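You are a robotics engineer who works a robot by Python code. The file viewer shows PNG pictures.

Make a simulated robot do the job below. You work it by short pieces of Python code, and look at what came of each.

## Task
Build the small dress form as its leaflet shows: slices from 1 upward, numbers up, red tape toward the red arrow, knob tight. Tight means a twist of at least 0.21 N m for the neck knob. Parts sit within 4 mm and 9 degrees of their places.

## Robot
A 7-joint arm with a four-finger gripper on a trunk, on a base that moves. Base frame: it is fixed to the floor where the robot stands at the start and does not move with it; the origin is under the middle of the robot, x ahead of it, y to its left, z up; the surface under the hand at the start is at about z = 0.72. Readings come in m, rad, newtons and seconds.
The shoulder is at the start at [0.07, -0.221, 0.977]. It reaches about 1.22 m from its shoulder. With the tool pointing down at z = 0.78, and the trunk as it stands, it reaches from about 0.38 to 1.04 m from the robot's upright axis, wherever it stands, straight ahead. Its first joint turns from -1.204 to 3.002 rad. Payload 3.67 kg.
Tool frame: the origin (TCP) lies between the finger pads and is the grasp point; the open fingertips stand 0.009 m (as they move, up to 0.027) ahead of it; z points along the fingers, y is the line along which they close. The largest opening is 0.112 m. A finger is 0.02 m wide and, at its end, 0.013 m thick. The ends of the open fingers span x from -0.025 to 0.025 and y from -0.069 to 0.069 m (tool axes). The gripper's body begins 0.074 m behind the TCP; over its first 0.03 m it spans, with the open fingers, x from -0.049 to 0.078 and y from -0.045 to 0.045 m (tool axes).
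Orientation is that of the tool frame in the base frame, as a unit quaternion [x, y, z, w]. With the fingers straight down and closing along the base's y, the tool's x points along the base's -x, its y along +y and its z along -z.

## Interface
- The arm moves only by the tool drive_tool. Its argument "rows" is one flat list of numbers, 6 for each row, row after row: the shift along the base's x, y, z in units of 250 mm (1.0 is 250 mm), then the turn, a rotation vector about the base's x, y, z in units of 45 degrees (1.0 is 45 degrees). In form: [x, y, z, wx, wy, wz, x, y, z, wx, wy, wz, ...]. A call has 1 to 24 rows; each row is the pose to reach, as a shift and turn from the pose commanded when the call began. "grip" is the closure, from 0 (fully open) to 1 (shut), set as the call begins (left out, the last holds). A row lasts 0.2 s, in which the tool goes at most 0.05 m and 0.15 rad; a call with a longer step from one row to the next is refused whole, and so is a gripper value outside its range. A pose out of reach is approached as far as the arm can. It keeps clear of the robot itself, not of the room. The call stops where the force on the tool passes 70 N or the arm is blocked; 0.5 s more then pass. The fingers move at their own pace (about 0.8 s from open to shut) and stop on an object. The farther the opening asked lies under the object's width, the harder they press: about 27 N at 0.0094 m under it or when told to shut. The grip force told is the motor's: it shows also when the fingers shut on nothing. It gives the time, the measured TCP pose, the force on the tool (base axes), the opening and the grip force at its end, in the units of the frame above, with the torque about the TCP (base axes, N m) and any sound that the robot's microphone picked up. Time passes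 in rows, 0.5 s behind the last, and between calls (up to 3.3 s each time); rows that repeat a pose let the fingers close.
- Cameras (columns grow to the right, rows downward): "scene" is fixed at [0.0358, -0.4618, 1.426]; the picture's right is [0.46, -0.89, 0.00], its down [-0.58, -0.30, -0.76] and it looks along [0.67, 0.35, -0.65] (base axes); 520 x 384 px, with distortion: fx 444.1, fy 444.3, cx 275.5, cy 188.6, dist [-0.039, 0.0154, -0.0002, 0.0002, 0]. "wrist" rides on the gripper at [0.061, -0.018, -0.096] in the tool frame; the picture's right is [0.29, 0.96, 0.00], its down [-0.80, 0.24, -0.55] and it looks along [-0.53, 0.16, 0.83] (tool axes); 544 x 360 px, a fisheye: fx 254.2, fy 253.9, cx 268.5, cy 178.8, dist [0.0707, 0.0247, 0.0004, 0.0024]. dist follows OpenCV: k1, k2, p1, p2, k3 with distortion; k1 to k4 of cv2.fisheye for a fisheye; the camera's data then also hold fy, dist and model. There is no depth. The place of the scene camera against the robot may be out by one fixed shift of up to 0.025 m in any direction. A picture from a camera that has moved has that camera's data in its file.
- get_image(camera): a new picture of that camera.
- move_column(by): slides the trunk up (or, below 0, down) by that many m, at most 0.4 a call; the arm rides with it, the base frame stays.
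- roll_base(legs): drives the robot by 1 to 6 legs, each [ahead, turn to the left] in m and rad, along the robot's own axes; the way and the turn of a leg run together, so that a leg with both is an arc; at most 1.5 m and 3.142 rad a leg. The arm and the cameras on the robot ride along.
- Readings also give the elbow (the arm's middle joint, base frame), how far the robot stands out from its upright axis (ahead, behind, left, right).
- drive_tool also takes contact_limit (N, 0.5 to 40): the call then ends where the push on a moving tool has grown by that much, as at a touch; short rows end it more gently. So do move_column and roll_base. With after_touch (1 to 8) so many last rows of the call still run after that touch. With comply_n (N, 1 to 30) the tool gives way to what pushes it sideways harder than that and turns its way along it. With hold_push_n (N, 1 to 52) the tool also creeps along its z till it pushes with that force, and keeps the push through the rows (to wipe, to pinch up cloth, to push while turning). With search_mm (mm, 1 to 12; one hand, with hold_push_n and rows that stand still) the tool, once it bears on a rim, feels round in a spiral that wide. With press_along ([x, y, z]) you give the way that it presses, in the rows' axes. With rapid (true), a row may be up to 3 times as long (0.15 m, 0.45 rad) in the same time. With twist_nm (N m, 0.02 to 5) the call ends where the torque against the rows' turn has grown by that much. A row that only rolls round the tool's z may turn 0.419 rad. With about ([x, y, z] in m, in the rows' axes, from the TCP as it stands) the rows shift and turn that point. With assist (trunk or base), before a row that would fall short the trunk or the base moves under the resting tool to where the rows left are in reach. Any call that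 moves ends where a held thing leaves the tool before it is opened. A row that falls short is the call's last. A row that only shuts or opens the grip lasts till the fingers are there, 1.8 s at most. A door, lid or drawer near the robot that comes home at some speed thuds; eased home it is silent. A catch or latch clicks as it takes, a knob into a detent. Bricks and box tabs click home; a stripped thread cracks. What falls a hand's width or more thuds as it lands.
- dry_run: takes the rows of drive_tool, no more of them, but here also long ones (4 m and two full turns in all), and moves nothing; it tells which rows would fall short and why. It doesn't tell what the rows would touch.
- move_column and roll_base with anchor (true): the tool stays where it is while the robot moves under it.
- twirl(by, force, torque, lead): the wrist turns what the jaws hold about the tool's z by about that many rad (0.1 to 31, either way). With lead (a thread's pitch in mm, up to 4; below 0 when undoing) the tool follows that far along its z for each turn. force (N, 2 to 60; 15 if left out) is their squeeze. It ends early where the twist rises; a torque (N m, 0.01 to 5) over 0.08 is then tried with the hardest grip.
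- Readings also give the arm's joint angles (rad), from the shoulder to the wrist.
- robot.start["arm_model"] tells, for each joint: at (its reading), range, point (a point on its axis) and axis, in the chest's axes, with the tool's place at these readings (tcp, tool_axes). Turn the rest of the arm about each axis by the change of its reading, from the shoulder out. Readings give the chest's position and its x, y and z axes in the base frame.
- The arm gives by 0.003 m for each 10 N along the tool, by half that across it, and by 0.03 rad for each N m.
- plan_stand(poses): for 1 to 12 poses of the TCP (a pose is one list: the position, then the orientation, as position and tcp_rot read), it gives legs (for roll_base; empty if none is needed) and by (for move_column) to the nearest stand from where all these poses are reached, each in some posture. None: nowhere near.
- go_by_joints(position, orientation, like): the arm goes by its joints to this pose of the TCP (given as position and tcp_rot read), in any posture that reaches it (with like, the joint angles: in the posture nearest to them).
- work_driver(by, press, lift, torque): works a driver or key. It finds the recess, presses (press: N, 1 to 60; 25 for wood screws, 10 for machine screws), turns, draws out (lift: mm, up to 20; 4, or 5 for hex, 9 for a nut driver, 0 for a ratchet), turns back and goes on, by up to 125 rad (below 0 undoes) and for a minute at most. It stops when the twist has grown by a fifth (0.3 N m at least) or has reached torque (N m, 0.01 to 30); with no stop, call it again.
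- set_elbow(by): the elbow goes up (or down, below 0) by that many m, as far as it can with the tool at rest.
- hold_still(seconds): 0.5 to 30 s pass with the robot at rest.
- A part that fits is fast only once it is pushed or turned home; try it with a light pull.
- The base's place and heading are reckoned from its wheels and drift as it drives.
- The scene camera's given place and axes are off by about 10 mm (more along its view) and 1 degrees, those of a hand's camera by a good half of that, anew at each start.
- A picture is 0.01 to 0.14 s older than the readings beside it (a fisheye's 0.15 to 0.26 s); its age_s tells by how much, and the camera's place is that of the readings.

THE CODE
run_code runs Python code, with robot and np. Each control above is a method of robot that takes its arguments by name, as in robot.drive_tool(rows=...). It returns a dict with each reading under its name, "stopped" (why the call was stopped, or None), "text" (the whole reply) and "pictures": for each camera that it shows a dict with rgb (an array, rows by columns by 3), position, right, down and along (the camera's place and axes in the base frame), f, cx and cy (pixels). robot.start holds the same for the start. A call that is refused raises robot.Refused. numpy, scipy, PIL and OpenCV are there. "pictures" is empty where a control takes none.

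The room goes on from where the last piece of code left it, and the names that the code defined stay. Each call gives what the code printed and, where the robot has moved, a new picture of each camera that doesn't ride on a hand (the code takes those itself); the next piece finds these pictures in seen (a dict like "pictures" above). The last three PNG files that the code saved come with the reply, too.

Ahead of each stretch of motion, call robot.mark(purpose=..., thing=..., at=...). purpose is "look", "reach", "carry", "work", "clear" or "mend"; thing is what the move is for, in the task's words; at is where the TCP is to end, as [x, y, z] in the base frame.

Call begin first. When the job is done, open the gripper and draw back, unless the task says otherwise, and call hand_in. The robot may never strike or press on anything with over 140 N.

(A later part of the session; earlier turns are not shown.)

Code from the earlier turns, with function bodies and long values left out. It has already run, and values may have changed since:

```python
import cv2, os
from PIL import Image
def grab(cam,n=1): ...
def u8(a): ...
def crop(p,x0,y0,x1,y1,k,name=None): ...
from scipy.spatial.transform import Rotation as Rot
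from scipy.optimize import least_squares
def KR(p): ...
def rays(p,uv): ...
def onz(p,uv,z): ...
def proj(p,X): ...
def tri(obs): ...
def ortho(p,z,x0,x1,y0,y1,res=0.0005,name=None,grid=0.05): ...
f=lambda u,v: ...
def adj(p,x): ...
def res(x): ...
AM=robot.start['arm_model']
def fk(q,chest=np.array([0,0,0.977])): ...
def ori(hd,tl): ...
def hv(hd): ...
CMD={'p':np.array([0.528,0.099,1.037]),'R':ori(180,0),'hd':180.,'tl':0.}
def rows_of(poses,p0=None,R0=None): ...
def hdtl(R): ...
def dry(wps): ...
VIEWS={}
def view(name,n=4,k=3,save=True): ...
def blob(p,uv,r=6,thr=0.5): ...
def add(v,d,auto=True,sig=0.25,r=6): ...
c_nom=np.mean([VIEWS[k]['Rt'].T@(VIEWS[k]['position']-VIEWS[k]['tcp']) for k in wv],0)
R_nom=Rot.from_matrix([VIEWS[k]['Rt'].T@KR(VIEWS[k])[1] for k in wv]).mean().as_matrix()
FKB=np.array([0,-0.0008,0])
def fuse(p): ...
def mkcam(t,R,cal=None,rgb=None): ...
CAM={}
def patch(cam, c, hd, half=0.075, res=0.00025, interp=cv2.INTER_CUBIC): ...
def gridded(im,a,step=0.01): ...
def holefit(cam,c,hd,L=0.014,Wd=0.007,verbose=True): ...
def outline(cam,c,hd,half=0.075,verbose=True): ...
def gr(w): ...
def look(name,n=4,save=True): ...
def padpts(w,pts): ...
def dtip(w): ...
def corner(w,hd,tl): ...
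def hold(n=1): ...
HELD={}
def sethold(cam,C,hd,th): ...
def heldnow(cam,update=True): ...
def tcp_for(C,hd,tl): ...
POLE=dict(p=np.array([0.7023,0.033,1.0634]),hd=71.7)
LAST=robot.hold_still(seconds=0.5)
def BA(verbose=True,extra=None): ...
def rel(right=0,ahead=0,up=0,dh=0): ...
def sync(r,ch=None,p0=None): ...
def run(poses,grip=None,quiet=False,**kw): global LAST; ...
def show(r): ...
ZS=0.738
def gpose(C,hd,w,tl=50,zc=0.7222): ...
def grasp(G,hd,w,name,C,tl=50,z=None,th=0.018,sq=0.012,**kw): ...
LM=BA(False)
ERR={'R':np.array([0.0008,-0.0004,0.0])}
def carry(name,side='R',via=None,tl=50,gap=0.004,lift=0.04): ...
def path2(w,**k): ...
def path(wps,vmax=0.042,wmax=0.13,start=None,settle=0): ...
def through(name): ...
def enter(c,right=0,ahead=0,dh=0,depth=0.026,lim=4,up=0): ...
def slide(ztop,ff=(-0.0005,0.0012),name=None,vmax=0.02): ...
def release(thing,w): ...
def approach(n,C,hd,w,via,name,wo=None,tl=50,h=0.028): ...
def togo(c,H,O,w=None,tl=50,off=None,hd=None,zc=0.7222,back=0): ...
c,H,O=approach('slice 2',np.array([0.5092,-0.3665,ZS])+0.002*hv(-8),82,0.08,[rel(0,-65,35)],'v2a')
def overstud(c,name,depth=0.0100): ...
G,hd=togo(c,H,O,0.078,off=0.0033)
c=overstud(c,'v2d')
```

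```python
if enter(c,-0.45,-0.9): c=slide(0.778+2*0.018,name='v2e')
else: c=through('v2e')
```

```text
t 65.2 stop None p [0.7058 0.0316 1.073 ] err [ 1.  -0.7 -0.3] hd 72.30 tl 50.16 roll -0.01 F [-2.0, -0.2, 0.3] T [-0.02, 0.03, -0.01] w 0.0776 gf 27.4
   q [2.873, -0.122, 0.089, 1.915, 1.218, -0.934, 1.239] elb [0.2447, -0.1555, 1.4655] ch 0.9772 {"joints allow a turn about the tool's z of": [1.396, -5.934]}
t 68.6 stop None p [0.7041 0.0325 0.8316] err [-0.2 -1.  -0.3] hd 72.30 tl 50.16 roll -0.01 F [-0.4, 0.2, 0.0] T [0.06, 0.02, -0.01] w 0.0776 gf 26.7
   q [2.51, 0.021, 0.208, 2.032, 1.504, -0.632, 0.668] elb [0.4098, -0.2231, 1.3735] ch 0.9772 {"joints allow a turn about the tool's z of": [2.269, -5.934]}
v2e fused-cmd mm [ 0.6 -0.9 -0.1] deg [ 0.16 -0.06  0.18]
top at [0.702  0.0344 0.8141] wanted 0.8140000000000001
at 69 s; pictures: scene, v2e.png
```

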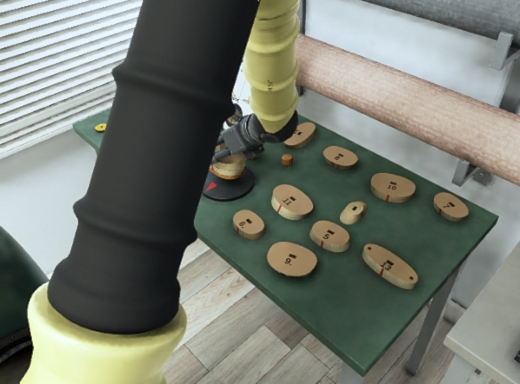

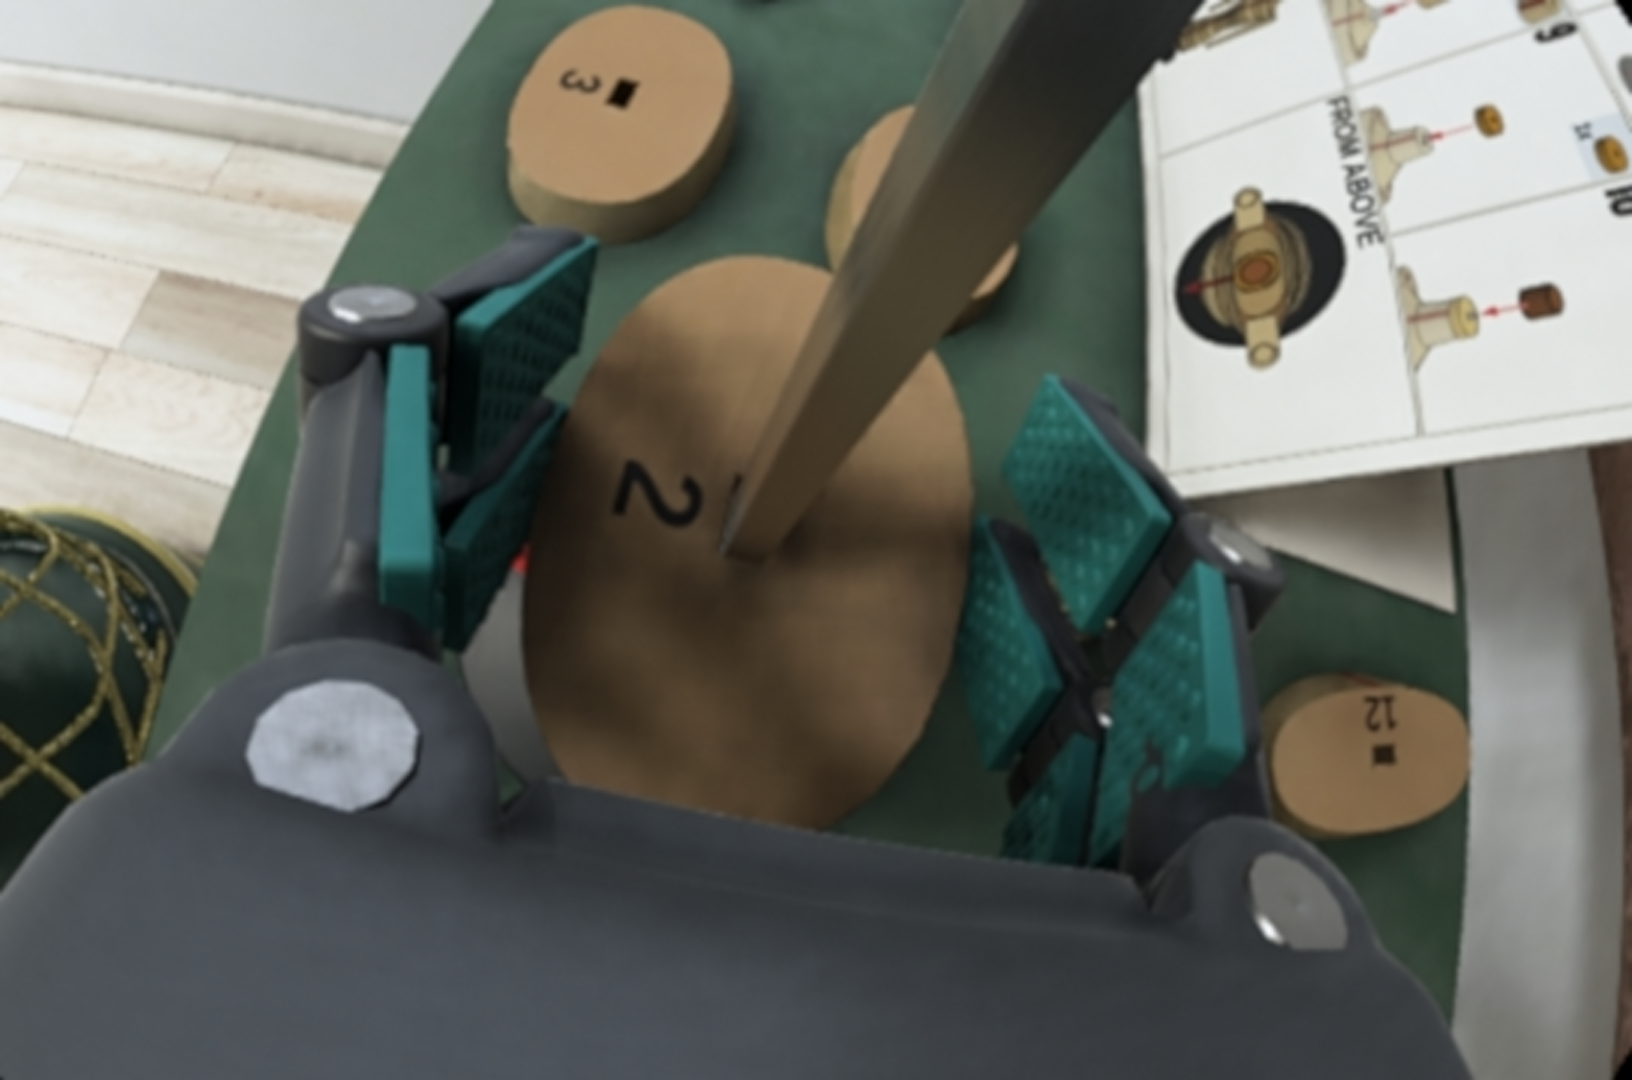

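```python
RNG=np.array(AM['range'])
def jac(q):
    t,R,P,Ax=fk(q); return np.vstack([np.cross(Ax,t-P).T,Ax.T]),t,R
def sim(q,poses,wt=None):
    q=np.array(q,float); out=[]; W=np.ones(7) if wt is None else wt
    for p,hd,tl in poses:
        Rd=ori(hd,tl)
        for it in range(12):
            J,t,R=jac(q); e=np.r_[p-t,Rot.from_matrix(Rd@R.T).as_rotvec()]
            if np.linalg.norm(e)<1e-4: break
            m=np.minimum(q-RNG[:,0],RNG[:,1]-q); Wi=np.diag(W*np.clip(m/0.25,0.01,1))
            q=np.clip(q+np.clip(Wi@J.T@np.linalg.solve(J@Wi@J.T+1e-5*np.eye(6),e),-.15,.15),RNG[:,0],RNG[:,1])
        out.append((q.copy(),np.linalg.norm(e)))
    return out
def segd(a,b,c,d):
    s=np.linspace(0,1,40)[:,None]; A=a+s*(b-a); B=c+s*(d-c); return np.min(np.linalg.norm(A[:,None]-B[None],axis=2))
def report(q0,poses,every=3):
    o=sim(q0,poses); pa=np.r_[POLE['p'][:2],0.75]; pb=POLE['p']
    for i,((q,e),ps) in enumerate(zip(o,poses)):
        if i%every and i!=len(o)-1: continue
        t,R,P,_=fk(q); print(i,np.round(ps[0],3),'%.0f %.0f'%ps[1:],np.round(q,2),'e%.3f'%e,'elb',np.round(P[3],2),'wr',np.round(P[5],2),'fore %.3f hand %.3f'%(segd(P[3],P[5],pa,pb),segd(P[5],t,pa,pb)))
    return o[-1][0]
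G3=gpose(np.array([0.6838,0.2139]),247,0.075)
via3=[rel(0,-60,35),(np.array([0.59,-0.035,0.92]),100,35),(np.array([0.535,0.07,0.94]),160,18),(np.array([0.60,0.19,0.90]),220,32),(G3+[0,0,0.058],247,50),(G3+[0,0,0.028],247,50)]
P3=path(via3); q=report(LAST['joint angles'],P3,2)
dry([w[:3] for w in via3]+[(G3,247,50),(np.array([0.72,0.14,1.1]),252,50),(np.array([0.702,0.034,1.1]),252,50),(np.array([0.702,0.034,0.85]),252,50)])
st=(G3,247,50); q=report(q,path([(np.array([0.72,0.14,1.1]),252,50),(np.array([0.702,0.034,1.1]),252,50),(np.array([0.702,0.034,0.85]),252,50),(np.array([0.73,0.10,0.88]),252,50),(np.array([0.795,0.174,0.756]),245,50)],start=st),2)
```

```text
0 [0.701 0.015 0.841] 72 50 [ 2.54  0.04  0.18  2.05  1.47 -0.65  0.69] e0.000 elb [ 0.4  -0.23  1.38] wr [ 0.65 -0.15  0.98] fore 0.188 hand 0.019
2 [ 0.66  -0.029  0.887] 76 48 [ 2.67  0.04  0.1   2.12  1.28 -0.74  0.79] e0.000 elb [ 0.34 -0.24  1.42] wr [ 0.62 -0.19  1.04] fore 0.237 hand 0.076
4 [ 0.616 -0.034  0.909] 89 40 [ 2.75 -0.05  0.06  2.12  1.03 -0.87  0.88] e0.000 elb [ 0.3  -0.19  1.44] wr [ 0.61 -0.18  1.08] fore 0.230 hand 0.110
6 [ 0.586 -0.035  0.921] 102 34 [ 2.8  -0.11  0.07  2.1   0.85 -0.98  0.85] e0.000 elb [ 0.28 -0.16  1.45] wr [ 0.61 -0.16  1.1 ] fore 0.214 hand 0.135
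8 [ 0.567 -0.022  0.929] 116 29 [ 2.83 -0.17  0.11  2.07  0.72 -1.04  0.79] e0.000 elb [ 0.26 -0.13  1.45] wr [ 0.61 -0.12  1.12] fore 0.185 hand 0.146
10 [0.551 0.005 0.935] 130 24 [ 2.86 -0.22  0.18  2.05  0.61 -1.07  0.71] e0.000 elb [ 0.25 -0.1   1.45] wr [ 0.61 -0.06  1.14] fore 0.154 hand 0.136
12 [0.54  0.037 0.939] 145 20 [ 2.88 -0.26  0.27  2.01  0.51 -1.08  0.63] e0.000 elb [ 0.23 -0.08  1.45] wr [ 0.6  -0.01  1.15] fore 0.138 hand 0.125
14 [0.535 0.069 0.94 ] 159 18 [ 2.87 -0.28  0.35  1.96  0.42 -1.1   0.52] e0.000 elb [ 0.24 -0.07  1.45] wr [0.6  0.04 1.15] fore 0.135 hand 0.125
16 [0.54  0.099 0.937] 174 19 [ 2.82 -0.29  0.42  1.88  0.33 -1.15  0.39] e0.000 elb [ 0.26 -0.06  1.44] wr [0.61 0.09 1.15] fore 0.135 hand 0.127
18 [0.553 0.132 0.93 ] 189 22 [ 2.74 -0.32  0.47  1.77  0.23 -1.24  0.27] e0.000 elb [ 0.29 -0.04  1.41] wr [0.64 0.14 1.14] fore 0.148 hand 0.140
20 [0.572 0.162 0.918] 203 26 [ 2.63 -0.35  0.52  1.63  0.11 -1.35  0.16] e0.000 elb [ 0.33 -0.03  1.38] wr [0.66 0.2  1.12] fore 0.178 hand 0.169
22 [0.595 0.186 0.904] 217 31 [ 2.52 -0.38  0.57  1.48 -0.04 -1.48  0.05] e0.000 elb [ 0.37 -0.01  1.35] wr [0.69 0.25 1.09] fore 0.202 hand 0.186
24 [0.626 0.2   0.884] 230 38 [ 2.37 -0.4   0.62  1.32 -0.25 -1.65 -0.05] e0.000 elb [0.42 0.   1.29] wr [0.71 0.3  1.06] fore 0.203 hand 0.183
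26 [0.667 0.211 0.851] 242 46 [ 2.14 -0.4   0.72  1.13 -0.57 -1.87 -0.11] e0.000 elb [0.48 0.   1.21] wr [0.74 0.35 1.  ] fore 0.173 hand 0.180
28 [0.684 0.214 0.791] 247 50 [ 1.97 -0.4   0.78  1.05 -0.77 -1.94 -0.12] e0.000 elb [0.51 0.01 1.14] wr [0.75 0.37 0.93] fore 0.145 hand 0.181
29 [0.684 0.214 0.783] 247 50 [ 1.96 -0.4   0.78  1.05 -0.78 -1.94 -0.12] e0.000 elb [0.51 0.01 1.13] wr [0.75 0.37 0.93] fore 0.143 hand 0.181
would fall short: row 8, 9 (row 8: the arm would meet the robot's body; short by 0.166 m and 0.052 rad; another posture of the arm reaches the last pose; with assist the robot looks for a place from which the rows are in reach)
0 [0.687 0.214 0.776] 247 50 [ 1.94 -0.4   0.79  1.03 -0.79 -1.94 -0.12] e0.000 elb [0.52 0.01 1.12] wr [0.75 0.37 0.92] fore 0.141 hand 0.181
2 [0.7   0.211 0.858] 248 50 [ 2.05 -0.4   0.78  1.01 -0.76 -2.   -0.21] e0.000 elb [0.5  0.01 1.17] wr [0.76 0.37 1.  ] fore 0.157 hand 0.177
4 [0.71  0.204 0.941] 250 50 [ 2.18 -0.4   0.71  0.98 -0.67 -2.01 -0.35] e0.049 elb [0.47 0.   1.22] wr [0.78 0.35 1.09] fore 0.185 hand 0.161
6 [0.717 0.19  1.023] 251 50 [ 2.3  -0.4   0.61  0.94 -0.59 -2.01 -0.51] e0.099 elb [0.44 0.   1.27] wr [0.79 0.32 1.18] fore 0.222 hand 0.141
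8 [0.72  0.153 1.096] 252 50 [ 2.42 -0.4   0.5   0.96 -0.54 -2.01 -0.67] e0.098 elb [ 0.4  -0.    1.31] wr [0.79 0.28 1.26] fore 0.263 hand 0.113
10 [0.709 0.071 1.1  ] 252 50 [ 2.54 -0.36  0.46  1.19 -0.53 -1.95 -0.7 ] e0.000 elb [ 0.37 -0.02  1.35] wr [0.76 0.23 1.24] fore 0.250 hand 0.052
12 [0.702 0.034 1.054] 252 50 [ 2.55 -0.33  0.44  1.34 -0.54 -1.83 -0.67] e0.000 elb [ 0.37 -0.04  1.36] wr [0.75 0.2  1.2 ] fore 0.202 hand 0.002
14 [0.702 0.034 0.971] 252 50 [ 2.48 -0.34  0.44  1.4  -0.54 -1.73 -0.58] e0.000 elb [ 0.39 -0.03  1.34] wr [0.75 0.2  1.11] fore 0.151 hand 0.003
16 [0.702 0.034 0.887] 252 50 [ 2.38 -0.36  0.43  1.43 -0.56 -1.63 -0.5 ] e0.000 elb [ 0.42 -0.02  1.3 ] wr [0.75 0.2  1.03] fore 0.116 hand 0.000
18 [0.717 0.073 0.871] 252 50 [ 2.3  -0.38  0.46  1.32 -0.58 -1.7  -0.47] e0.000 elb [ 0.45 -0.01  1.27] wr [0.77 0.23 1.01] fore 0.129 hand 0.042
20 [0.756 0.138 0.859] 251 50 [ 2.12 -0.4   0.55  1.03 -0.68 -1.88 -0.42] e0.000 elb [ 0.49 -0.    1.2 ] wr [0.81 0.3  1.  ] fore 0.129 hand 0.117
22 [0.786 0.168 0.788] 247 50 [ 1.86 -0.4   0.67  0.76 -0.86 -2.01 -0.35] e0.004 elb [0.53 0.   1.08] wr [0.85 0.32 0.93] fore 0.099 hand 0.158
24 [0.795 0.174 0.756] 245 50 [ 1.77 -0.4   0.66  0.65 -0.89 -2.01 -0.35] e0.039 elb [0.54 0.   1.04] wr [0.88 0.31 0.9 ] fore 0.087 hand 0.163
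at 69 s; pictures: scene
```

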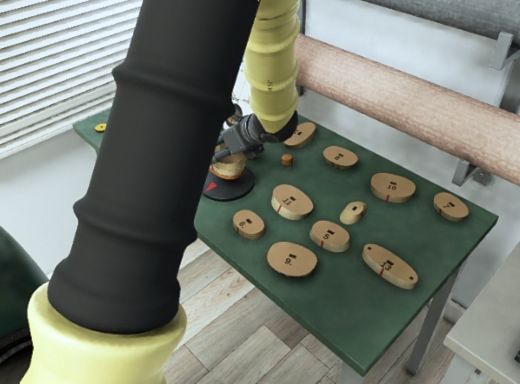

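```python
def tolocal(ps,st):
    x,y,psi,dz=st; Rz=Rot.from_euler('z',-psi,degrees=True).as_matrix()
    return [(Rz@(np.array(p[0])-[x,y,0])-[0,0,dz],p[1]-psi,p[2]) for p in ps]
def toworld(P,st):
    x,y,psi,dz=st; return (np.array(P)+[0,0,dz])@Rot.from_euler('z',psi,degrees=True).as_matrix().T+[x,y,0]
def report(q0,poses,st=(0,0,0,0),every=3,pr=True):
    o=sim(q0,tolocal(poses,st)); pa=np.r_[POLE['p'][:2],0.75]; pb=POLE['p']; mf=9; me=0; mm=9
    for i,((q,e),ps) in enumerate(zip(o,poses)):
        t,R,P,_=fk(q); P=toworld(P,st); t=toworld(t,st); df=segd(P[3],P[5],pa,pb); mf=min(mf,df); me=max(me,e); mm=min(mm,np.min(np.minimum(q-RNG[:,0],RNG[:,1]-q)))
        if pr and (i%every==0 or i==len(o)-1): print(i,np.round(ps[0],3),'%.0f %.0f'%ps[1:],np.round(q,2),'e%.3f'%e,'elb',np.round(P[3],2),'wr',np.round(P[5],2),'fore %.3f hand %.3f'%(df,segd(P[5],t,pa,pb)))
    return o[-1][0],mf,me,mm
G4=gpose(np.array([0.795,0.174]),245,0.07)
seq=via3+[(G3,247,50),(G3+[0,0,0.05],247,50),(np.array([0.728,0.115,1.1]),252,50),(np.array([0.702,0.034,1.1]),252,50),(np.array([0.702,0.034,0.85]),252,50),(np.array([0.73,0.10,0.88]),252,50),(G4+[0,0,0.06],245,50),(G4,245,50),(G4+[0,0,0.1],245,50),(np.array([0.70,0.16,1.08]),220,35),(np.array([0.60,0.05,1.12]),150,25),(np.array([0.67,-0.04,1.11]),75,50),(np.array([0.702,0.034,1.1]),72,50),(np.array([0.702,0.034,0.87]),72,50)]
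PS_=path(seq)
for st in [(0,0,30,0),(0,0,45,0),(0,0,45,0.15),(0,0,45,0.3),(0,0,60,0.15),(0,0,60,0.3),(0,0,75,0.2),(0.08,0.06,45,0.15),(0.08,0.1,60,0.2),(0.08,0.06,45,0.3)]:
    q=np.array(LAST['joint angles'])
    for s in np.linspace(0,1,10): q=sim(q,tolocal([PS_[3]],np.array(st)*s))[0][0]
    print(st,np.round(report(q,PS_[3:],st,pr=False)[1:],3))
def quat(hd,tl): return list(Rot.from_matrix(ori(hd,tl)).as_quat())
print(robot.plan_stand(poses=[list(map(float,list(p)+quat(h,t))) for p,h,t in [(G3,247,50),(G4,245,50),(np.array([0.702,0.034,1.1]),252,50),(np.array([0.702,0.034,0.85]),252,50),(np.array([0.702,0.034,1.1]),72,50)]])['text'])
```

```text
(0, 0, 30, 0) [0.127 0.    0.   ]
(0, 0, 45, 0) [0.122 0.    0.   ]
(0, 0, 45, 0.15) [0.135 0.    0.052]
(0, 0, 45, 0.3) [0.135 0.    0.1  ]
(0, 0, 60, 0.15) [0.135 0.01  0.   ]
(0, 0, 60, 0.3) [0.135 0.    0.039]
(0, 0, 75, 0.2) [0.128 0.033 0.   ]
(0.08, 0.06, 45, 0.15) [0.122 0.163 0.   ]
(0.08, 0.1, 60, 0.2) [0.118 0.229 0.   ]
(0.08, 0.06, 45, 0.3) [0.107 0.1   0.   ]
legs: [[0.0, 0.785], [0.1061, 0.0], [0.0, -0.524]]
by: 0.0
at 69 s; pictures: scene
```

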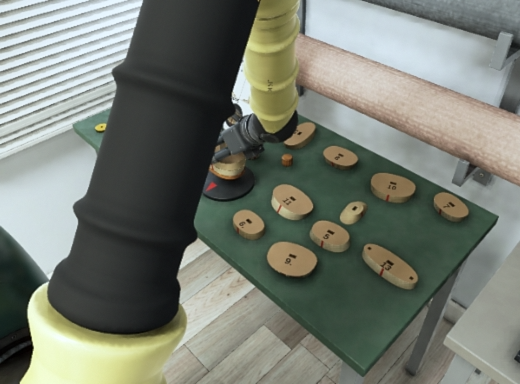

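```python
for st in [(0,0,35,0.2),(0,0,40,0.2),(0,0,40,0.25)]:
    q=np.array(LAST['joint angles'])
    for s in np.linspace(0,1,10): q=sim(q,tolocal([PS_[3]],np.array(st)*s))[0][0]
    r=report(q,PS_[3:],st,every=5,pr=st==(0,0,40,0.2)); print(st,np.round(r[1:],3)); q=r[0]
    if st==(0,0,40,0.2):
        s0=(np.array([0.702,0.034,0.87]),72,50)
        for n,h in (('5',79),('6',65),('7',53),('8',71),('9',90),('10',91),('11',65),('13',69),('12',-5)):
            Gn=gpose(LM[n],h,0.06); P=path([(Gn+[0,0,0.1],h,50),(Gn,h,50)],start=s0); r=report(q,P,st,every=100,pr=False); print(n,np.round(r[0],2),np.round(r[1:],3),np.round(toworld(fk(r[0])[2][3],st),2))
```

```text
(0, 0, 35, 0.2) [0.135 0.    0.101]
0 [ 0.637 -0.032  0.899] 82 44 [ 2.68  0.62 -0.68  2.38  1.5  -0.64  0.04] e0.000 elb [ 0.56 -0.24  1.53] wr [ 0.62 -0.18  1.06] fore 0.235 hand 0.093
5 [ 0.567 -0.022  0.929] 116 29 [ 2.62  0.27 -0.63  2.42  1.04 -0.66  0.14] e0.000 elb [ 0.51 -0.07  1.59] wr [ 0.61 -0.12  1.12] fore 0.186 hand 0.146
10 [0.537 0.051 0.939] 151 19 [ 2.59 -0.   -0.4   2.41  0.84 -0.62  0.05] e0.000 elb [0.44 0.06 1.6 ] wr [0.6  0.02 1.15] fore 0.136 hand 0.124
15 [0.552 0.129 0.931] 187 22 [ 2.5  -0.12 -0.25  2.22  0.57 -0.76 -0.12] e0.000 elb [0.42 0.13 1.57] wr [0.63 0.14 1.14] fore 0.146 hand 0.138
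20 [0.605 0.193 0.897] 222 33 [ 2.3  -0.2  -0.19  1.89  0.25 -1.03 -0.3 ] e0.000 elb [0.45 0.21 1.49] wr [0.69 0.27 1.08] fore 0.241 hand 0.186
25 [0.684 0.214 0.786] 247 50 [ 1.94 -0.24 -0.24  1.49 -0.04 -1.26 -0.44] e0.000 elb [0.49 0.28 1.32] wr [0.75 0.37 0.93] fore 0.304 hand 0.181
30 [0.696 0.2   0.931] 248 50 [ 2.17 -0.25 -0.25  1.6  -0.09 -1.35 -0.52] e0.000 elb [0.46 0.25 1.43] wr [0.76 0.36 1.07] fore 0.312 hand 0.166
35 [0.727 0.108 1.1  ] 252 50 [ 2.43 -0.2  -0.34  1.72 -0.23 -1.42 -0.71] e0.000 elb [0.41 0.18 1.54] wr [0.78 0.27 1.24] fore 0.305 hand 0.086
40 [0.702 0.034 0.97 ] 252 50 [ 2.3  -0.16 -0.36  1.89 -0.25 -1.13 -0.64] e0.000 elb [0.46 0.19 1.5 ] wr [0.75 0.2  1.11] fore 0.176 hand 0.003
45 [0.735 0.108 0.879] 252 50 [ 2.1  -0.15 -0.31  1.66 -0.2  -1.18 -0.57] e0.000 elb [0.51 0.22 1.41] wr [0.79 0.27 1.02] fore 0.230 hand 0.081
50 [0.795 0.175 0.787] 245 50 [ 1.86 -0.08 -0.3   1.28 -0.12 -1.37 -0.5 ] e0.000 elb [0.56 0.23 1.29] wr [0.87 0.33 0.93] fore 0.247 hand 0.169
55 [0.758 0.171 0.989] 237 44 [ 2.23 -0.11 -0.3   1.53 -0.04 -1.43 -0.49] e0.000 elb [0.5  0.19 1.47] wr [0.84 0.3  1.15] fore 0.293 hand 0.148
60 [0.666 0.141 1.097] 205 31 [ 2.56 -0.13 -0.37  1.84  0.27 -1.35 -0.21] e0.000 elb [0.4  0.12 1.59] wr [0.77 0.19 1.29] fore 0.280 hand 0.118
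65 [0.61  0.079 1.117] 168 26 [ 2.71 -0.16 -0.53  2.11  0.54 -1.24  0.07] e0.000 elb [0.34 0.08 1.63] wr [0.7  0.06 1.32] fore 0.254 hand 0.116
70 [0.604 0.026 1.12 ] 132 28 [ 2.75 -0.13 -0.72  2.24  0.76 -1.2   0.35] e0.000 elb [0.34 0.05 1.65] wr [ 0.67 -0.05  1.32] fore 0.267 hand 0.113
75 [ 0.629 -0.018  1.116] 97 41 [ 2.79  0.02 -0.87  2.32  1.05 -1.18  0.52] e0.000 elb [ 0.38 -0.02  1.66] wr [ 0.65 -0.16  1.28] fore 0.300 hand 0.104
80 [0.699 0.024 1.103] 72 50 [ 2.77  0.08 -0.77  2.35  1.51 -1.03  0.6 ] e0.000 elb [ 0.4  -0.04  1.65] wr [ 0.65 -0.14  1.25] fore 0.256 hand 0.041
85 [0.702 0.034 0.903] 72 50 [ 2.41  0.34 -0.59  2.31  1.86 -1.01  0.13] e0.000 elb [ 0.58 -0.05  1.52] wr [ 0.65 -0.13  1.05] fore 0.167 hand 0.000
87 [0.702 0.034 0.87 ] 72 50 [ 2.34  0.38 -0.56  2.29  1.9  -1.02  0.07] e0.000 elb [ 0.61 -0.05  1.49] wr [ 0.65 -0.13  1.01] fore 0.163 hand 0.001
(0, 0, 40, 0.2) [0.135 0.    0.083]
5 [ 2.22  0.87 -0.91  2.04  1.39 -1.21 -0.13] [0.18 0.   0.22] [ 0.66 -0.27  1.35]
6 [ 2.12  0.72 -0.61  2.37  1.96 -1.19 -0.35] [0.178 0.    0.024] [ 0.68 -0.18  1.35]
7 [ 2.24  1.07 -0.99  1.5   1.48 -1.24  0.44] [0.178 0.    0.236] [ 0.64 -0.37  1.3 ]
8 [ 2.07  0.75 -0.64  1.61  1.51 -1.13  0.39] [0.172 0.    0.256] [ 0.69 -0.19  1.33]
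9 [ 2.18  0.84 -0.88  2.19  1.33 -1.16 -0.36] [0.18  0.    0.169] [ 0.67 -0.25  1.34]
10 [ 2.03  0.93 -0.75  1.39  1.12 -1.4   0.3 ] [0.177 0.    0.251] [ 0.68 -0.28  1.28]
11 [ 2.19  0.74 -0.7   2.14  1.79 -1.12 -0.08] [0.179 0.    0.222] [ 0.68 -0.2   1.37]
13 [ 2.31  1.02 -1.15  1.93  1.35 -1.32 -0.08] [0.181 0.    0.207] [ 0.64 -0.36  1.33]
12 [ 1.54 -0.28 -1.03  1.88  2.86 -0.74  1.54] [0.014 0.    0.   ] [0.51 0.29 1.14]
(0, 0, 40, 0.25) [0.135 0.    0.1  ]
at 69 s; pictures: none, as the robot has not moved
```

```python
st=(0,0,35,0.2)
w1=[rel(0,-60,30),(np.array([0.57,-0.10,0.86]),105,32)]
q=report(LAST['joint angles'],path(w1),every=3)[0]
p1=toworld(w1[-1][0],st); print(p1)
seq2=[(np.array([0.585,0.245,0.97]),200,30),(G3+[0,0,0.06],247,50)]+seq[6:]
print(np.round(report(q,path(seq2,start=(p1,140,32)),st,every=4)[1:],3))
```

```text
0 [0.7   0.016 0.842] 72 50 [ 2.54  0.04  0.18  2.05  1.47 -0.65  0.69] e0.000 elb [ 0.39 -0.23  1.38] wr [ 0.65 -0.15  0.98] fore 0.187 hand 0.018
3 [ 0.64  -0.075  0.862] 81 45 [ 2.65  0.06  0.02  2.14  1.17 -0.79  0.74] e0.000 elb [ 0.35 -0.25  1.42] wr [ 0.61 -0.23  1.02] fore 0.278 hand 0.125
6 [ 0.584 -0.099  0.86 ] 100 35 [ 2.7  -0.04 -0.03  2.15  0.88 -0.9   0.7 ] e0.000 elb [ 0.32 -0.2   1.43] wr [ 0.61 -0.22  1.04] fore 0.275 hand 0.178
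8 [ 0.57 -0.1   0.86] 105 32 [ 2.72 -0.08 -0.03  2.16  0.82 -0.91  0.67] e0.000 elb [ 0.32 -0.18  1.44] wr [ 0.6  -0.21  1.05] fore 0.268 hand 0.188
[0.5243 0.245  1.06  ]
0 [0.526 0.245 1.057] 144 32 [ 2.71 -0.08 -0.03  2.14  0.78 -0.93  0.65] e0.000 elb [0.37 0.04 1.63] wr [0.62 0.18 1.25] fore 0.245 hand 0.233
4 [0.551 0.245 1.021] 173 30 [ 2.57 -0.09  0.    1.99  0.5  -1.04  0.41] e0.000 elb [0.41 0.07 1.59] wr [0.66 0.23 1.21] fore 0.251 hand 0.231
8 [0.589 0.245 0.965] 202 30 [ 2.42 -0.11  0.03  1.84  0.23 -1.09  0.13] e0.000 elb [0.46 0.12 1.54] wr [0.69 0.29 1.16] fore 0.270 hand 0.238
12 [0.644 0.229 0.906] 230 40 [ 2.21 -0.13  0.02  1.63 -0.05 -1.27 -0.14] e0.000 elb [0.5  0.16 1.46] wr [0.74 0.34 1.07] fore 0.283 hand 0.204
16 [0.684 0.214 0.78 ] 247 50 [ 1.93 -0.18 -0.03  1.43 -0.25 -1.32 -0.27] e0.000 elb [0.54 0.21 1.32] wr [0.75 0.37 0.92] fore 0.272 hand 0.181
20 [0.691 0.206 0.896] 248 50 [ 2.12 -0.17 -0.02  1.52 -0.26 -1.4  -0.33] e0.000 elb [0.51 0.19 1.41] wr [0.76 0.36 1.04] fore 0.291 hand 0.172
24 [0.718 0.162 1.053] 251 50 [ 2.36 -0.12 -0.05  1.6  -0.34 -1.51 -0.47] e0.000 elb [0.47 0.13 1.52] wr [0.77 0.32 1.19] fore 0.317 hand 0.129
28 [0.702 0.034 1.09 ] 252 50 [ 2.52 -0.05 -0.14  1.84 -0.46 -1.39 -0.52] e0.000 elb [0.45 0.07 1.58] wr [0.75 0.2  1.23] fore 0.239 hand 0.026
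32 [0.702 0.034 0.924] 252 50 [ 2.26 -0.04 -0.13  1.82 -0.46 -1.18 -0.41] e0.000 elb [0.52 0.11 1.48] wr [0.75 0.2  1.07] fore 0.162 hand 0.003
36 [0.737 0.111 0.879] 252 50 [ 2.12 -0.06 -0.08  1.6  -0.41 -1.28 -0.39] e0.000 elb [0.55 0.15 1.42] wr [0.79 0.27 1.02] fore 0.215 hand 0.085
40 [0.795 0.175 0.762] 245 50 [ 1.81 -0.04 -0.08  1.18 -0.33 -1.43 -0.36] e0.000 elb [0.59 0.17 1.27] wr [0.87 0.33 0.9 ] fore 0.205 hand 0.169
44 [0.786 0.174 0.914] 243 48 [ 2.07 -0.04 -0.07  1.34 -0.3  -1.5  -0.37] e0.000 elb [0.56 0.14 1.39] wr [0.86 0.32 1.06] fore 0.256 hand 0.163
48 [0.716 0.164 1.063] 226 37 [ 2.42 -0.   -0.06  1.61 -0.1  -1.44 -0.2 ] e0.000 elb [0.49 0.07 1.54] wr [0.81 0.26 1.24] fore 0.301 hand 0.131
52 [0.651 0.129 1.103] 197 30 [ 2.63  0.02 -0.15  1.86  0.14 -1.29  0.08] e0.000 elb [0.43 0.01 1.61] wr [0.76 0.16 1.3 ] fore 0.270 hand 0.115
56 [0.61  0.078 1.117] 168 26 [ 2.78  0.01 -0.28  2.07  0.35 -1.15  0.32] e0.000 elb [ 0.37 -0.03  1.65] wr [0.7  0.06 1.32] fore 0.254 hand 0.116
60 [0.602 0.035 1.12 ] 139 26 [ 2.85  0.   -0.44  2.19  0.55 -1.06  0.53] e0.000 elb [ 0.34 -0.05  1.67] wr [ 0.68 -0.03  1.32] fore 0.264 hand 0.115
64 [ 0.617 -0.002  1.118] 111 35 [ 2.89  0.1  -0.58  2.26  0.78 -1.02  0.67] e0.000 elb [ 0.35 -0.11  1.67] wr [ 0.66 -0.12  1.3 ] fore 0.285 hand 0.107
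68 [ 0.648 -0.033  1.114] 84 47 [ 2.94  0.21 -0.7   2.34  1.12 -0.91  0.66] e0.000 elb [ 0.36 -0.18  1.67] wr [ 0.63 -0.2   1.26] fore 0.313 hand 0.100
72 [0.702 0.034 1.069] 72 50 [ 2.88  0.38 -0.47  2.32  1.47 -0.62  0.56] e0.000 elb [ 0.43 -0.22  1.63] wr [ 0.65 -0.13  1.21] fore 0.225 hand 0.005
76 [0.702 0.034 0.903] 72 50 [ 2.56  0.63 -0.35  2.28  1.83 -0.59 -0.01] e0.000 elb [ 0.57 -0.25  1.5 ] wr [ 0.65 -0.13  1.05] fore 0.170 hand 0.000
78 [0.702 0.034 0.87 ] 72 50 [ 2.48  0.65 -0.32  2.26  1.88 -0.62 -0.09] e0.000 elb [ 0.6  -0.25  1.48] wr [ 0.65 -0.13  1.01] fore 0.170 hand 0.001
[0.154 0.    0.018]
at 69 s; pictures: none, as the robot has not moved
```

```python
release('slice 2',0.094)
run(path(w1))
robot.mark(purpose='reach',thing='slice 3',at=[float(v) for v in G3])
r=robot.move_column(by=0.2); LAST=r; print(r['text'])
r=robot.roll_base(legs=[[0.0,0.611]]); LAST=r; print(r['text'])
```

```text
t 71.4 stop None p [ 0.5705 -0.1024  0.8609] err [ 0.5 -2.4  0.9] hd 104.78 tl 32.44 roll 0.07 F [0.1, -0.8, 0.0] T [-0.01, -0.01, -0.03] w 0.0936 gf 0.1
   q [2.716, -0.07, -0.031, 2.164, 0.826, -0.911, 0.667] elb [0.3165, -0.1851, 1.4324] ch 0.9777 {"joints allow a turn about the tool's z of": [0.698, -5.236]}
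time_s: 74.4
position: [0.5693, -0.1025, 1.0584]
tcp_rot: [0.587, 0.761, 0.17, -0.22]
force: [0.6, 0.4, 0.6]
torque: [0.02, -0.03, 0.05]
width: 0.0936
gripper_force: 0.0
joint angles: [2.716, -0.079, -0.037, 2.166, 0.834, -0.918, 0.658]
elbow: [0.3176, -0.1833, 1.6343]
trunk travel left (down, up): [-0.625, 0.215]
robot x, y, heading: [0.0001, 0.0018, -0.002]
stands out: [0.671, 0.28, 0.3, 0.3]
chest position: [0.0009, 0.0, 1.1773]
chest axes: [[1.0, 0.0, 0.0], [0.0, 1.0, 0.0002], [0.0, -0.0002, 1.0]]
time_s: 76.6
position: [0.5245, 0.245, 1.0589]
tcp_rot: [0.328, 0.903, 0.093, -0.261]
force: [0.1, 0.2, -0.2]
torque: [0.01, 0.02, -0.04]
width: 0.0936
gripper_force: 0.1
joint angles: [2.716, -0.082, -0.035, 2.162, 0.829, -0.922, 0.663]
elbow: [0.3626, 0.0364, 1.6331]
trunk travel left (down, up): [-0.626, 0.214]
robot x, y, heading: [0.0013, 0.0002, 0.61]
stands out: [0.672, 0.28, 0.3, 0.3]
chest position: [0.0008, 0.0012, 1.1775]
chest axes: [[0.8182, 0.5749, -0.0003], [-0.5749, 0.8182, 0.0001], [0.0003, 0.0001, 1.0]]
at 77 s; pictures: scene
```

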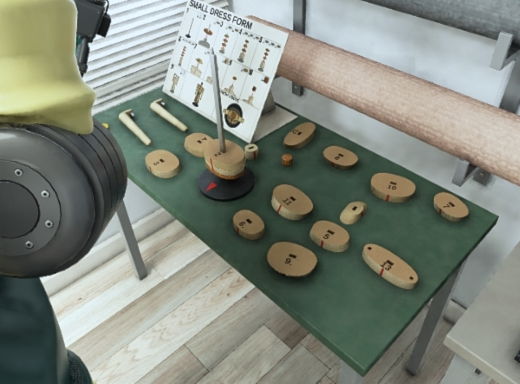

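```python
ST=(0.0005,0.0005,35.06,0.2003)
CMD.update(p=np.array([0.5243,0.2448,1.0595]),hd=140.06,tl=32,R=ori(140.06,32))
FKD=[]
def fkw(q,st):
    t,R,P,_=fk(q); return toworld(t,st),Rot.from_euler('z',st[2],degrees=True).as_matrix()@R
def fuse(p):
    R2=KR(p)[1]@R_nom.T; t2=p['position']-R2@c_nom; st=p.get('st',(0,0,0,0)); t3,R3=fkw(p['q'],st)
    b=FKB if st==(0,0,0,0) else np.sum([d for s,d in FKD if s==st]+[np.zeros(3)],0)/(1+len([1 for s,d in FKD if s==st]))
    return (p['tcp']+t2+t3+b)/3, Rot.from_matrix([p['Rt'],R2,R3]).mean().as_matrix()
def look(name,n=4,save=True):
    p=view(name,n,save=save); p['st']=ST; R2=KR(p)[1]@R_nom.T
    FKD.append((ST,(p['tcp']+p['position']-R2@c_nom)/2-fkw(p['q'],ST)[0]))
    t,R=fuse(p); CAM[name]=mkcam(t,R,rgb=p['rgb'])
    print(name,'fused-cmd mm',np.round((t-CMD['p'])*1e3,1),'deg',np.round(np.degrees(Rot.from_matrix(R@CMD['R'].T).as_rotvec()),2))
    return CAM[name]
W_=[(np.array([0.60,0.25,0.99]),205,32),(np.array([0.69,0.235,0.90]),247,48)]
dry(W_+[(G3,247,50)])
run(path(W_,settle=1)); c=look('v3a'); print(FKD)
for n in ('3','4','neck','6','lBR'): print(n,proj(c,LM[n])*3+1)
```

```text
every row is in reach
t 80.6 stop None p [0.6906 0.2353 0.8995] err [ 0.6  0.3 -0.5] hd 247.34 tl 48.15 roll -0.30 F [0.0, 0.3, 0.1] T [0.0, 0.0, 0.03] w 0.0936 gf 0.1
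   q [2.117, -0.169, 0.012, 1.482, -0.253, -1.415, -0.297] elb [0.5101, 0.1945, 1.4164] ch 1.1779 {"joints allow a turn about the tool's z of": [1.047, -3.316]}
v3a fused-cmd mm [ 0.7 -0.4 -1. ] deg [-0.22 -0.17  0.24]
[((0.0005, 0.0005, 35.06, 0.2003), array([ 0.001 , -0.002 , -0.0001]))]
3 [[711.1685 560.3703]]
4 [[393.6791 497.313 ]]
neck [[322.444  174.6857]]
6 [[792.9148 -21.0559]]
lBR [[245.9414 271.9877]]
at 81 s; pictures: scene, v3a.png
```

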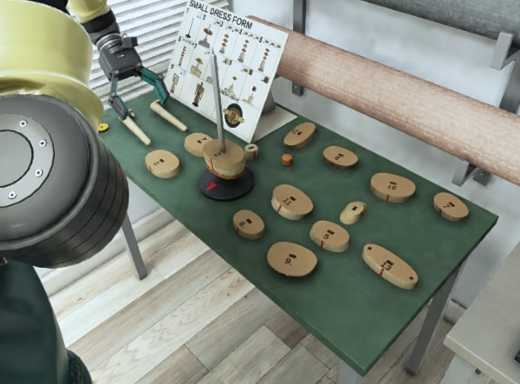

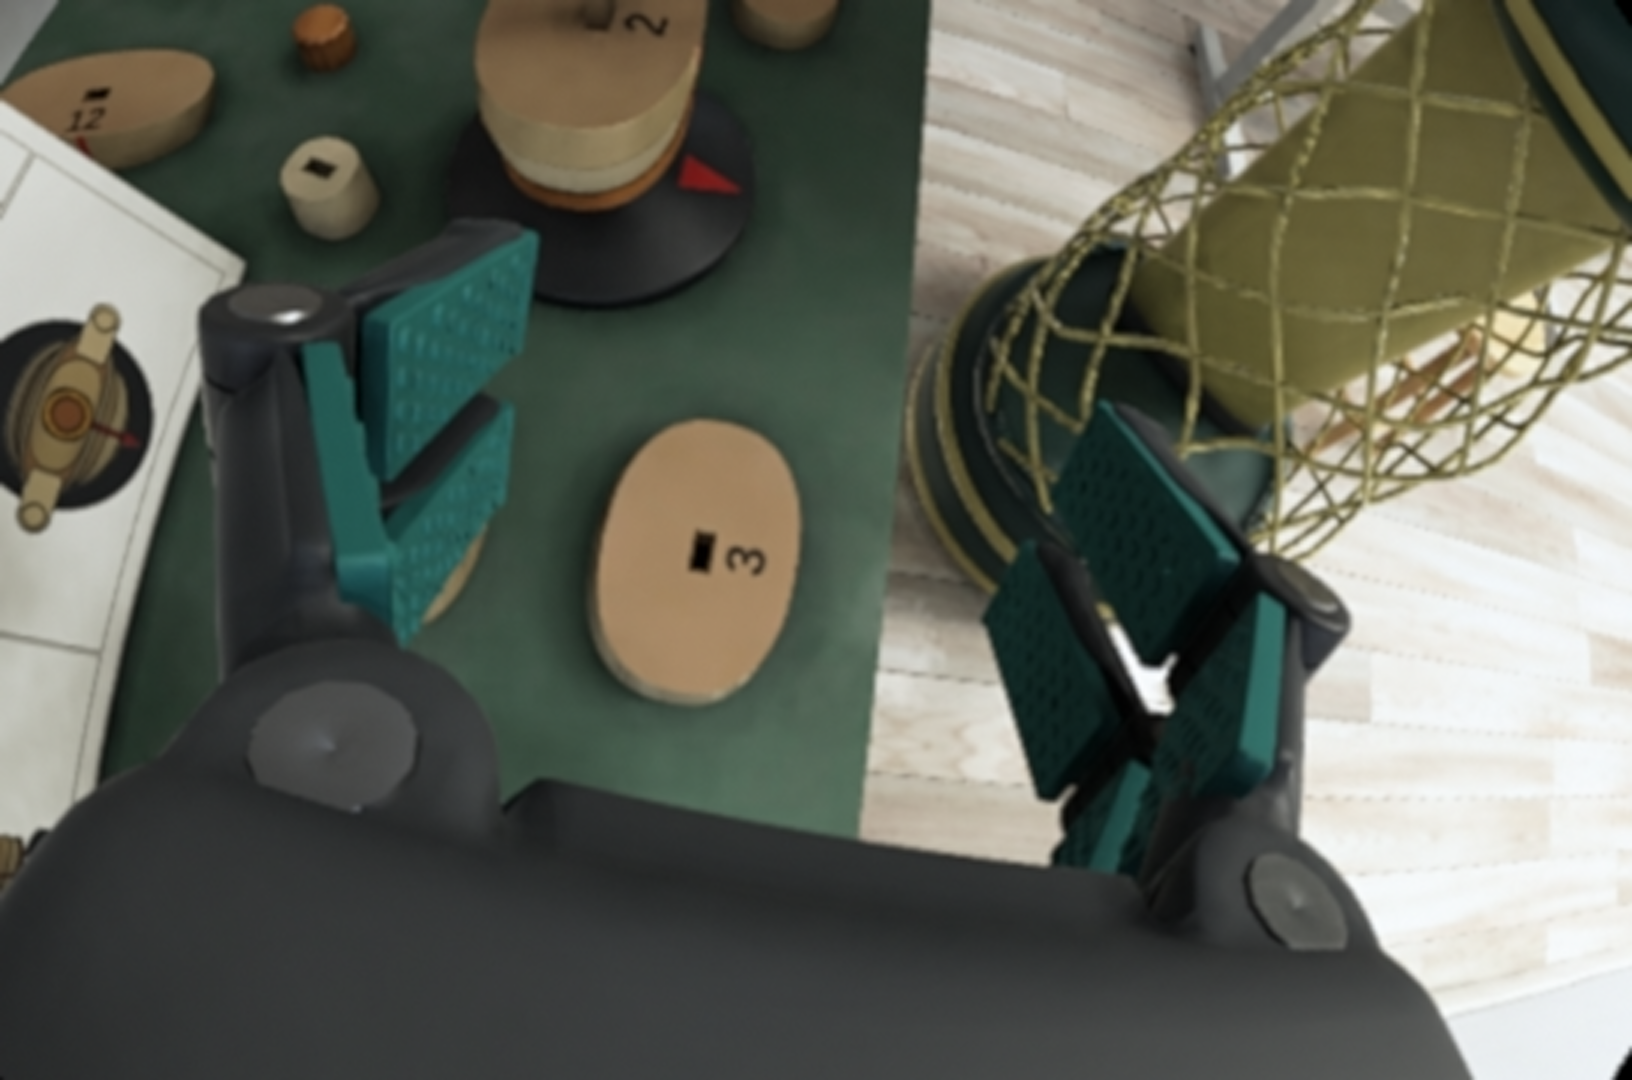

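```python
LM0={k:v.copy() for k,v in LM.items()}; POLE0=dict(p=POLE['p'].copy(),hd=72.0)
OB2=[]
def add2(v,d,auto=True,r=9,sig=0.4):
    for n,uv in d.items():
        uv=np.array(f(*uv)); b=blob(VIEWS[v],uv,r) if auto else uv
        OB2.append((v,n,b if np.linalg.norm(b-uv)<1 else uv,sig))
def xf(P,x): return Rot.from_euler('z',x[2]).apply(P)+[x[0],x[1],0]
def refit():
    vs=sorted({o[0] for o in OB2}); pr={v:fuse(VIEWS[v]) for v in vs}
    def res(x):
        r=[]
        for i,v in enumerate(vs):
            d=x[3+6*i:9+6*i]; c=mkcam(pr[v][0]+d[:3],Rot.from_rotvec(d[3:]).as_matrix()@pr[v][1])
            for o in OB2:
                if o[0]==v: r+=list((proj(c,xf(LM0[o[1]],x))[0]-o[2])/o[3])
            r+=list(d/np.array([0.0006]*3+[0.002]*3))
        return np.r_[r,x[:2]/0.004,x[2]/0.01]
    o=least_squares(res,np.zeros(3+6*len(vs)),x_scale=0.001); x=o.x; print('drift',x[:3],'cost',2*o.cost,len(o.fun)-len(x))
    for k in LM0: LM[k]=xf(LM0[k],x)
    POLE['p']=xf(POLE0['p'],x); POLE['hd']=POLE0['hd']+np.degrees(x[2]); print(POLE); return x[:3]
add2('v3a',{'3':(702,552),'neck':(319,167),'12':(97,94)}); add2('v3a',{'lBR':(246,266),'arrow':(745,190)},False,sig=0.8)
DR=refit()
H=holefit(c,LM['3'],247); O=outline(c,LM['3'],247)
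c,H,O=approach('slice 3',O[0],round(H[1],1),0.076,[],'v3b')
```

```text
drift [ 0.0017 -0.0004 -0.0047] cost 6.3560973165202395 10
{'p': array([0.704 , 0.0304, 1.0638]), 'hd': np.float64(71.73061928001977)}
hole [0.6863 0.2102 0.7381] hd 249.77 L 14.05 W 6.91 blur 1.14 rms 6.3
outline [0.6877 0.2105 0.7381] hd 248.83 long 104.9 short 73.9
t 82.1 stop None p [0.6874 0.2101 0.7832] err [-0.4 -0.5  0.3] hd 249.78 tl 50.01 roll -0.18 F [-0.2, 0.0, 0.3] T [0.0, 0.01, -0.04] w 0.0936 gf 0.0
   q [1.939, -0.175, -0.023, 1.44, -0.295, -1.309, -0.284] elb [0.5378, 0.2114, 1.3266] ch 1.1779 {"joints allow a turn about the tool's z of": [3.491, -3.142]}
v3b fused-cmd mm [-0.7 -1.5 -0.2] deg [-0.16 -0.12 -0.05]
hole [0.6854 0.2088 0.738 ] hd 250.62 L 14.38 W 7.60 blur 0.69 rms 5.8
outline [0.6866 0.2088 0.738 ] hd 248.30 long 103.1 short 73.0
outline centre right of hole by -1.2 mm
at 82 s; pictures: scene, v3b.png, plan.png
```

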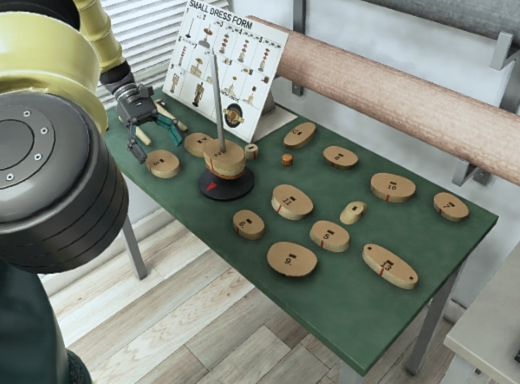

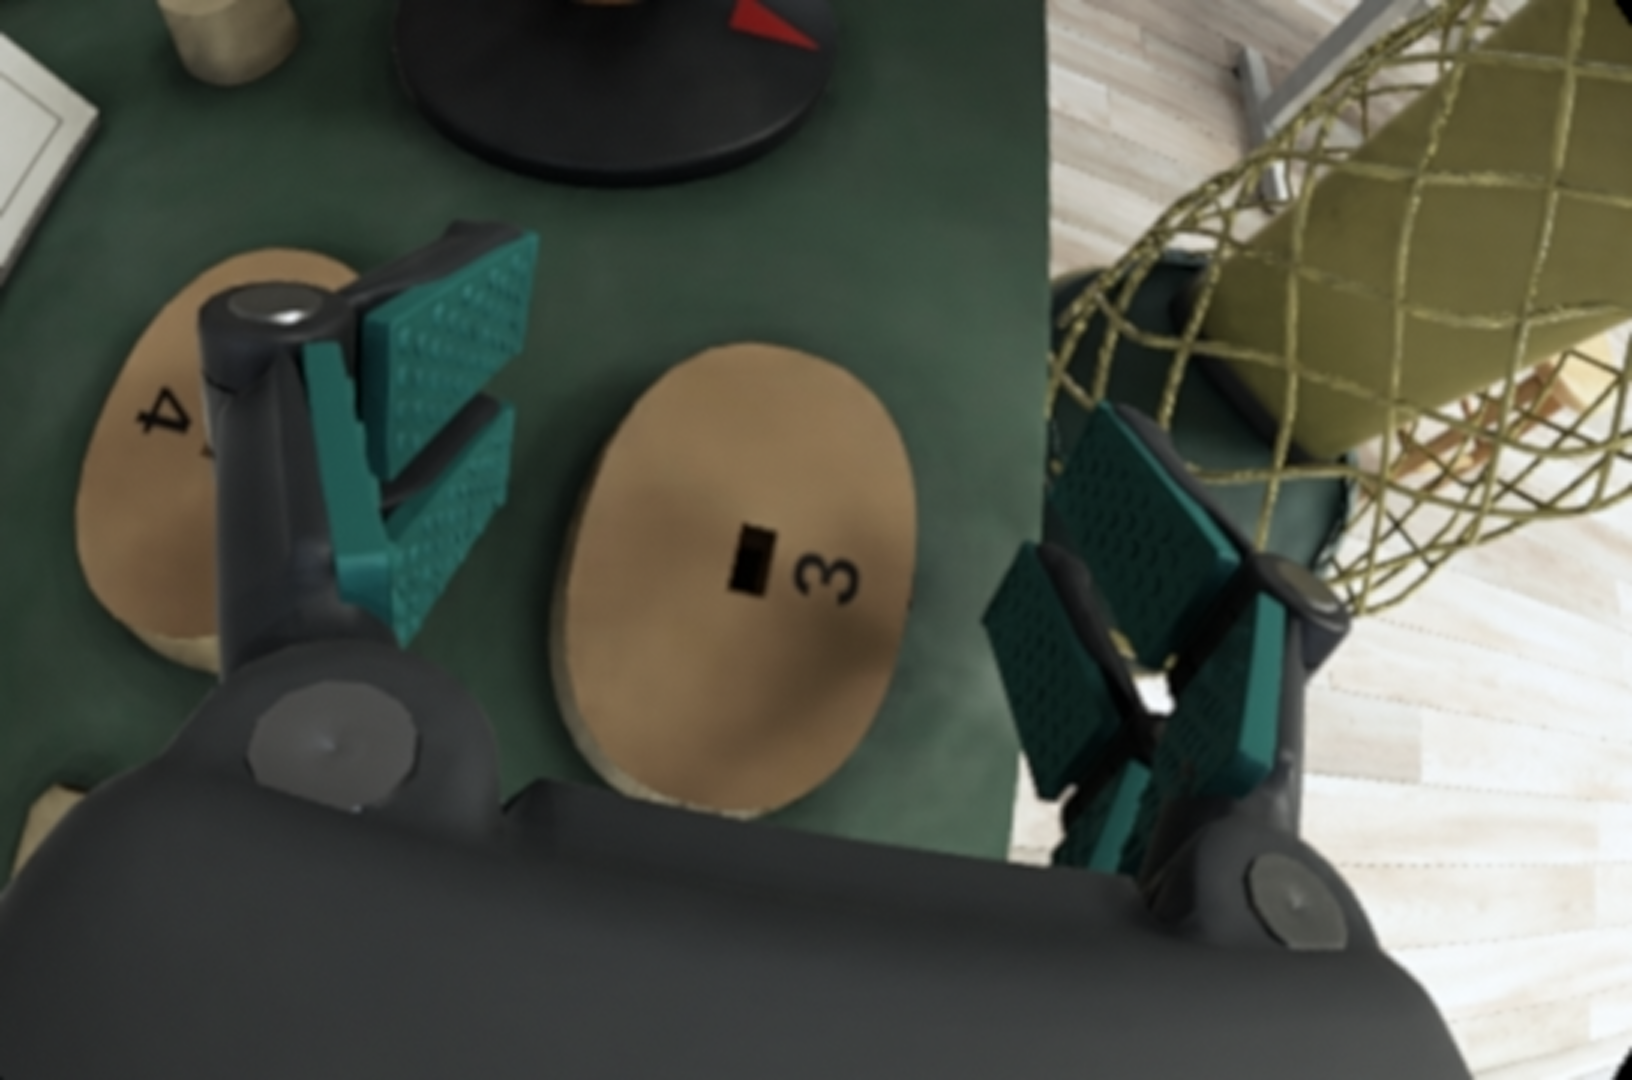

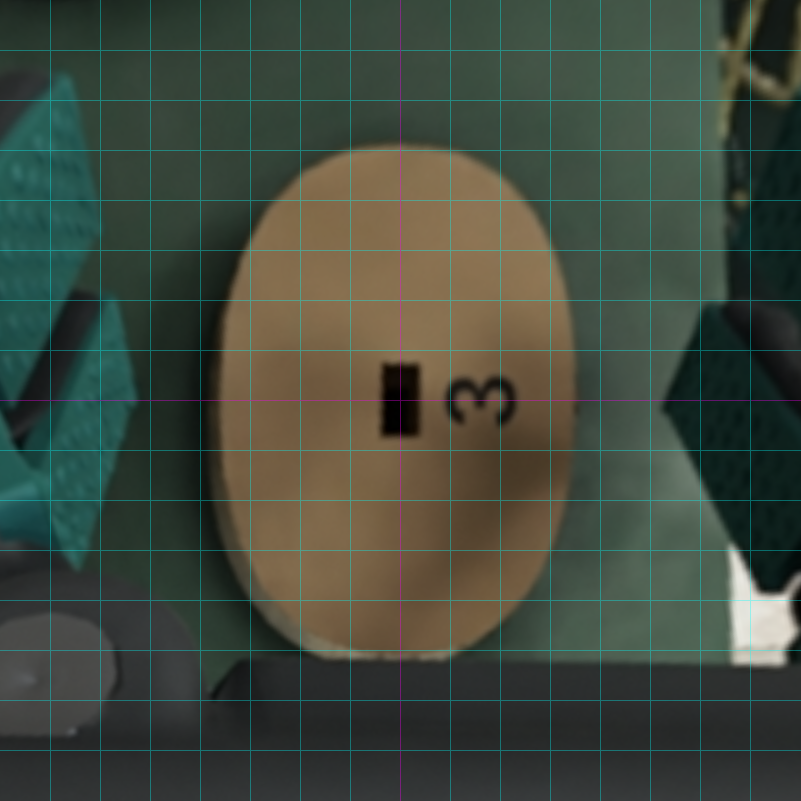

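```python
add2('v3b',{'3':(752,560)},r=18); add2('v3b',{'lBR':(98,112),'arrow':(824,48)},False,sig=1.0); DR=refit()
G,hd=togo(c,H,O,0.077,off=-0.0025,hd=250.3)
c=grasp(G,hd,0.077,'v3c',H[0])
ERR['L']=np.array([-0.0002,-0.0008,0.0])
robot.mark(purpose='carry',thing='slice 3',at=[0.706,0.03,0.849])
c=carry('v3d',side='L',via=[(np.array([0.715,0.175,0.99]),251,50)])
```

```text
drift [ 0.0008  0.0002 -0.0067] cost 12.983824159770114 16
{'p': array([0.7032, 0.0296, 1.0638]), 'hd': np.float64(71.61759758584522)}
t 85.6 stop None p [0.6889 0.2108 0.756 ] err [0.5 1.4 1.1] hd 250.32 tl 50.29 roll -0.06 F [-0.6, 0.8, 0.4] T [-0.01, 0.07, 0.0] w 0.0761 gf 26.9
   q [1.89, -0.175, -0.028, 1.407, -0.3, -1.295, -0.283] elb [0.5446, 0.2157, 1.301] ch 1.1779 {'mean force': [0.24, 0.05, 0.8], "joints allow a turn about the tool's z of": [3.491, -3.142]}
v3c fused-cmd mm [0.3 0.7 0.1] deg [-0.16  0.1  -0.09]
hole [0.6859 0.2087 0.738 ] hd 249.60 L 14.65 W 7.74 blur 0.57 rms 4.7
held {'H': array([-0.0116,  0.0021,  0.0126]), 'ax': array([0.6403, 0.0105, 0.7681]), 'n': array([ 0.7681,  0.0007, -0.6403]), 'th': 0.018, 'dz': np.float64(-0.016312351458465102)}
t 89.1 stop None p [0.7081 0.0298 1.1021] err [ 2.  -2.1 -0.7] hd 251.69 tl 50.11 roll 0.16 F [-0.2, -0.1, -0.2] T [0.0, 0.01, -0.01] w 0.0761 gf 27.3
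   q [2.531, -0.035, -0.145, 1.829, -0.461, -1.415, -0.532] elb [0.4452, 0.0559, 1.5798] ch 1.1774 {"joints allow a turn about the tool's z of": [0.873, -2.967]}
v3d fused-cmd mm [ 1.2 -2.8 -0.5] deg [-0.07  0.15 -0.08]
hole top [0.7046 0.0276 1.0853] stud rel: right 1.97 ahead -1.50 up -21.49
at 89 s; pictures: scene, v3c.png, thr.png
```

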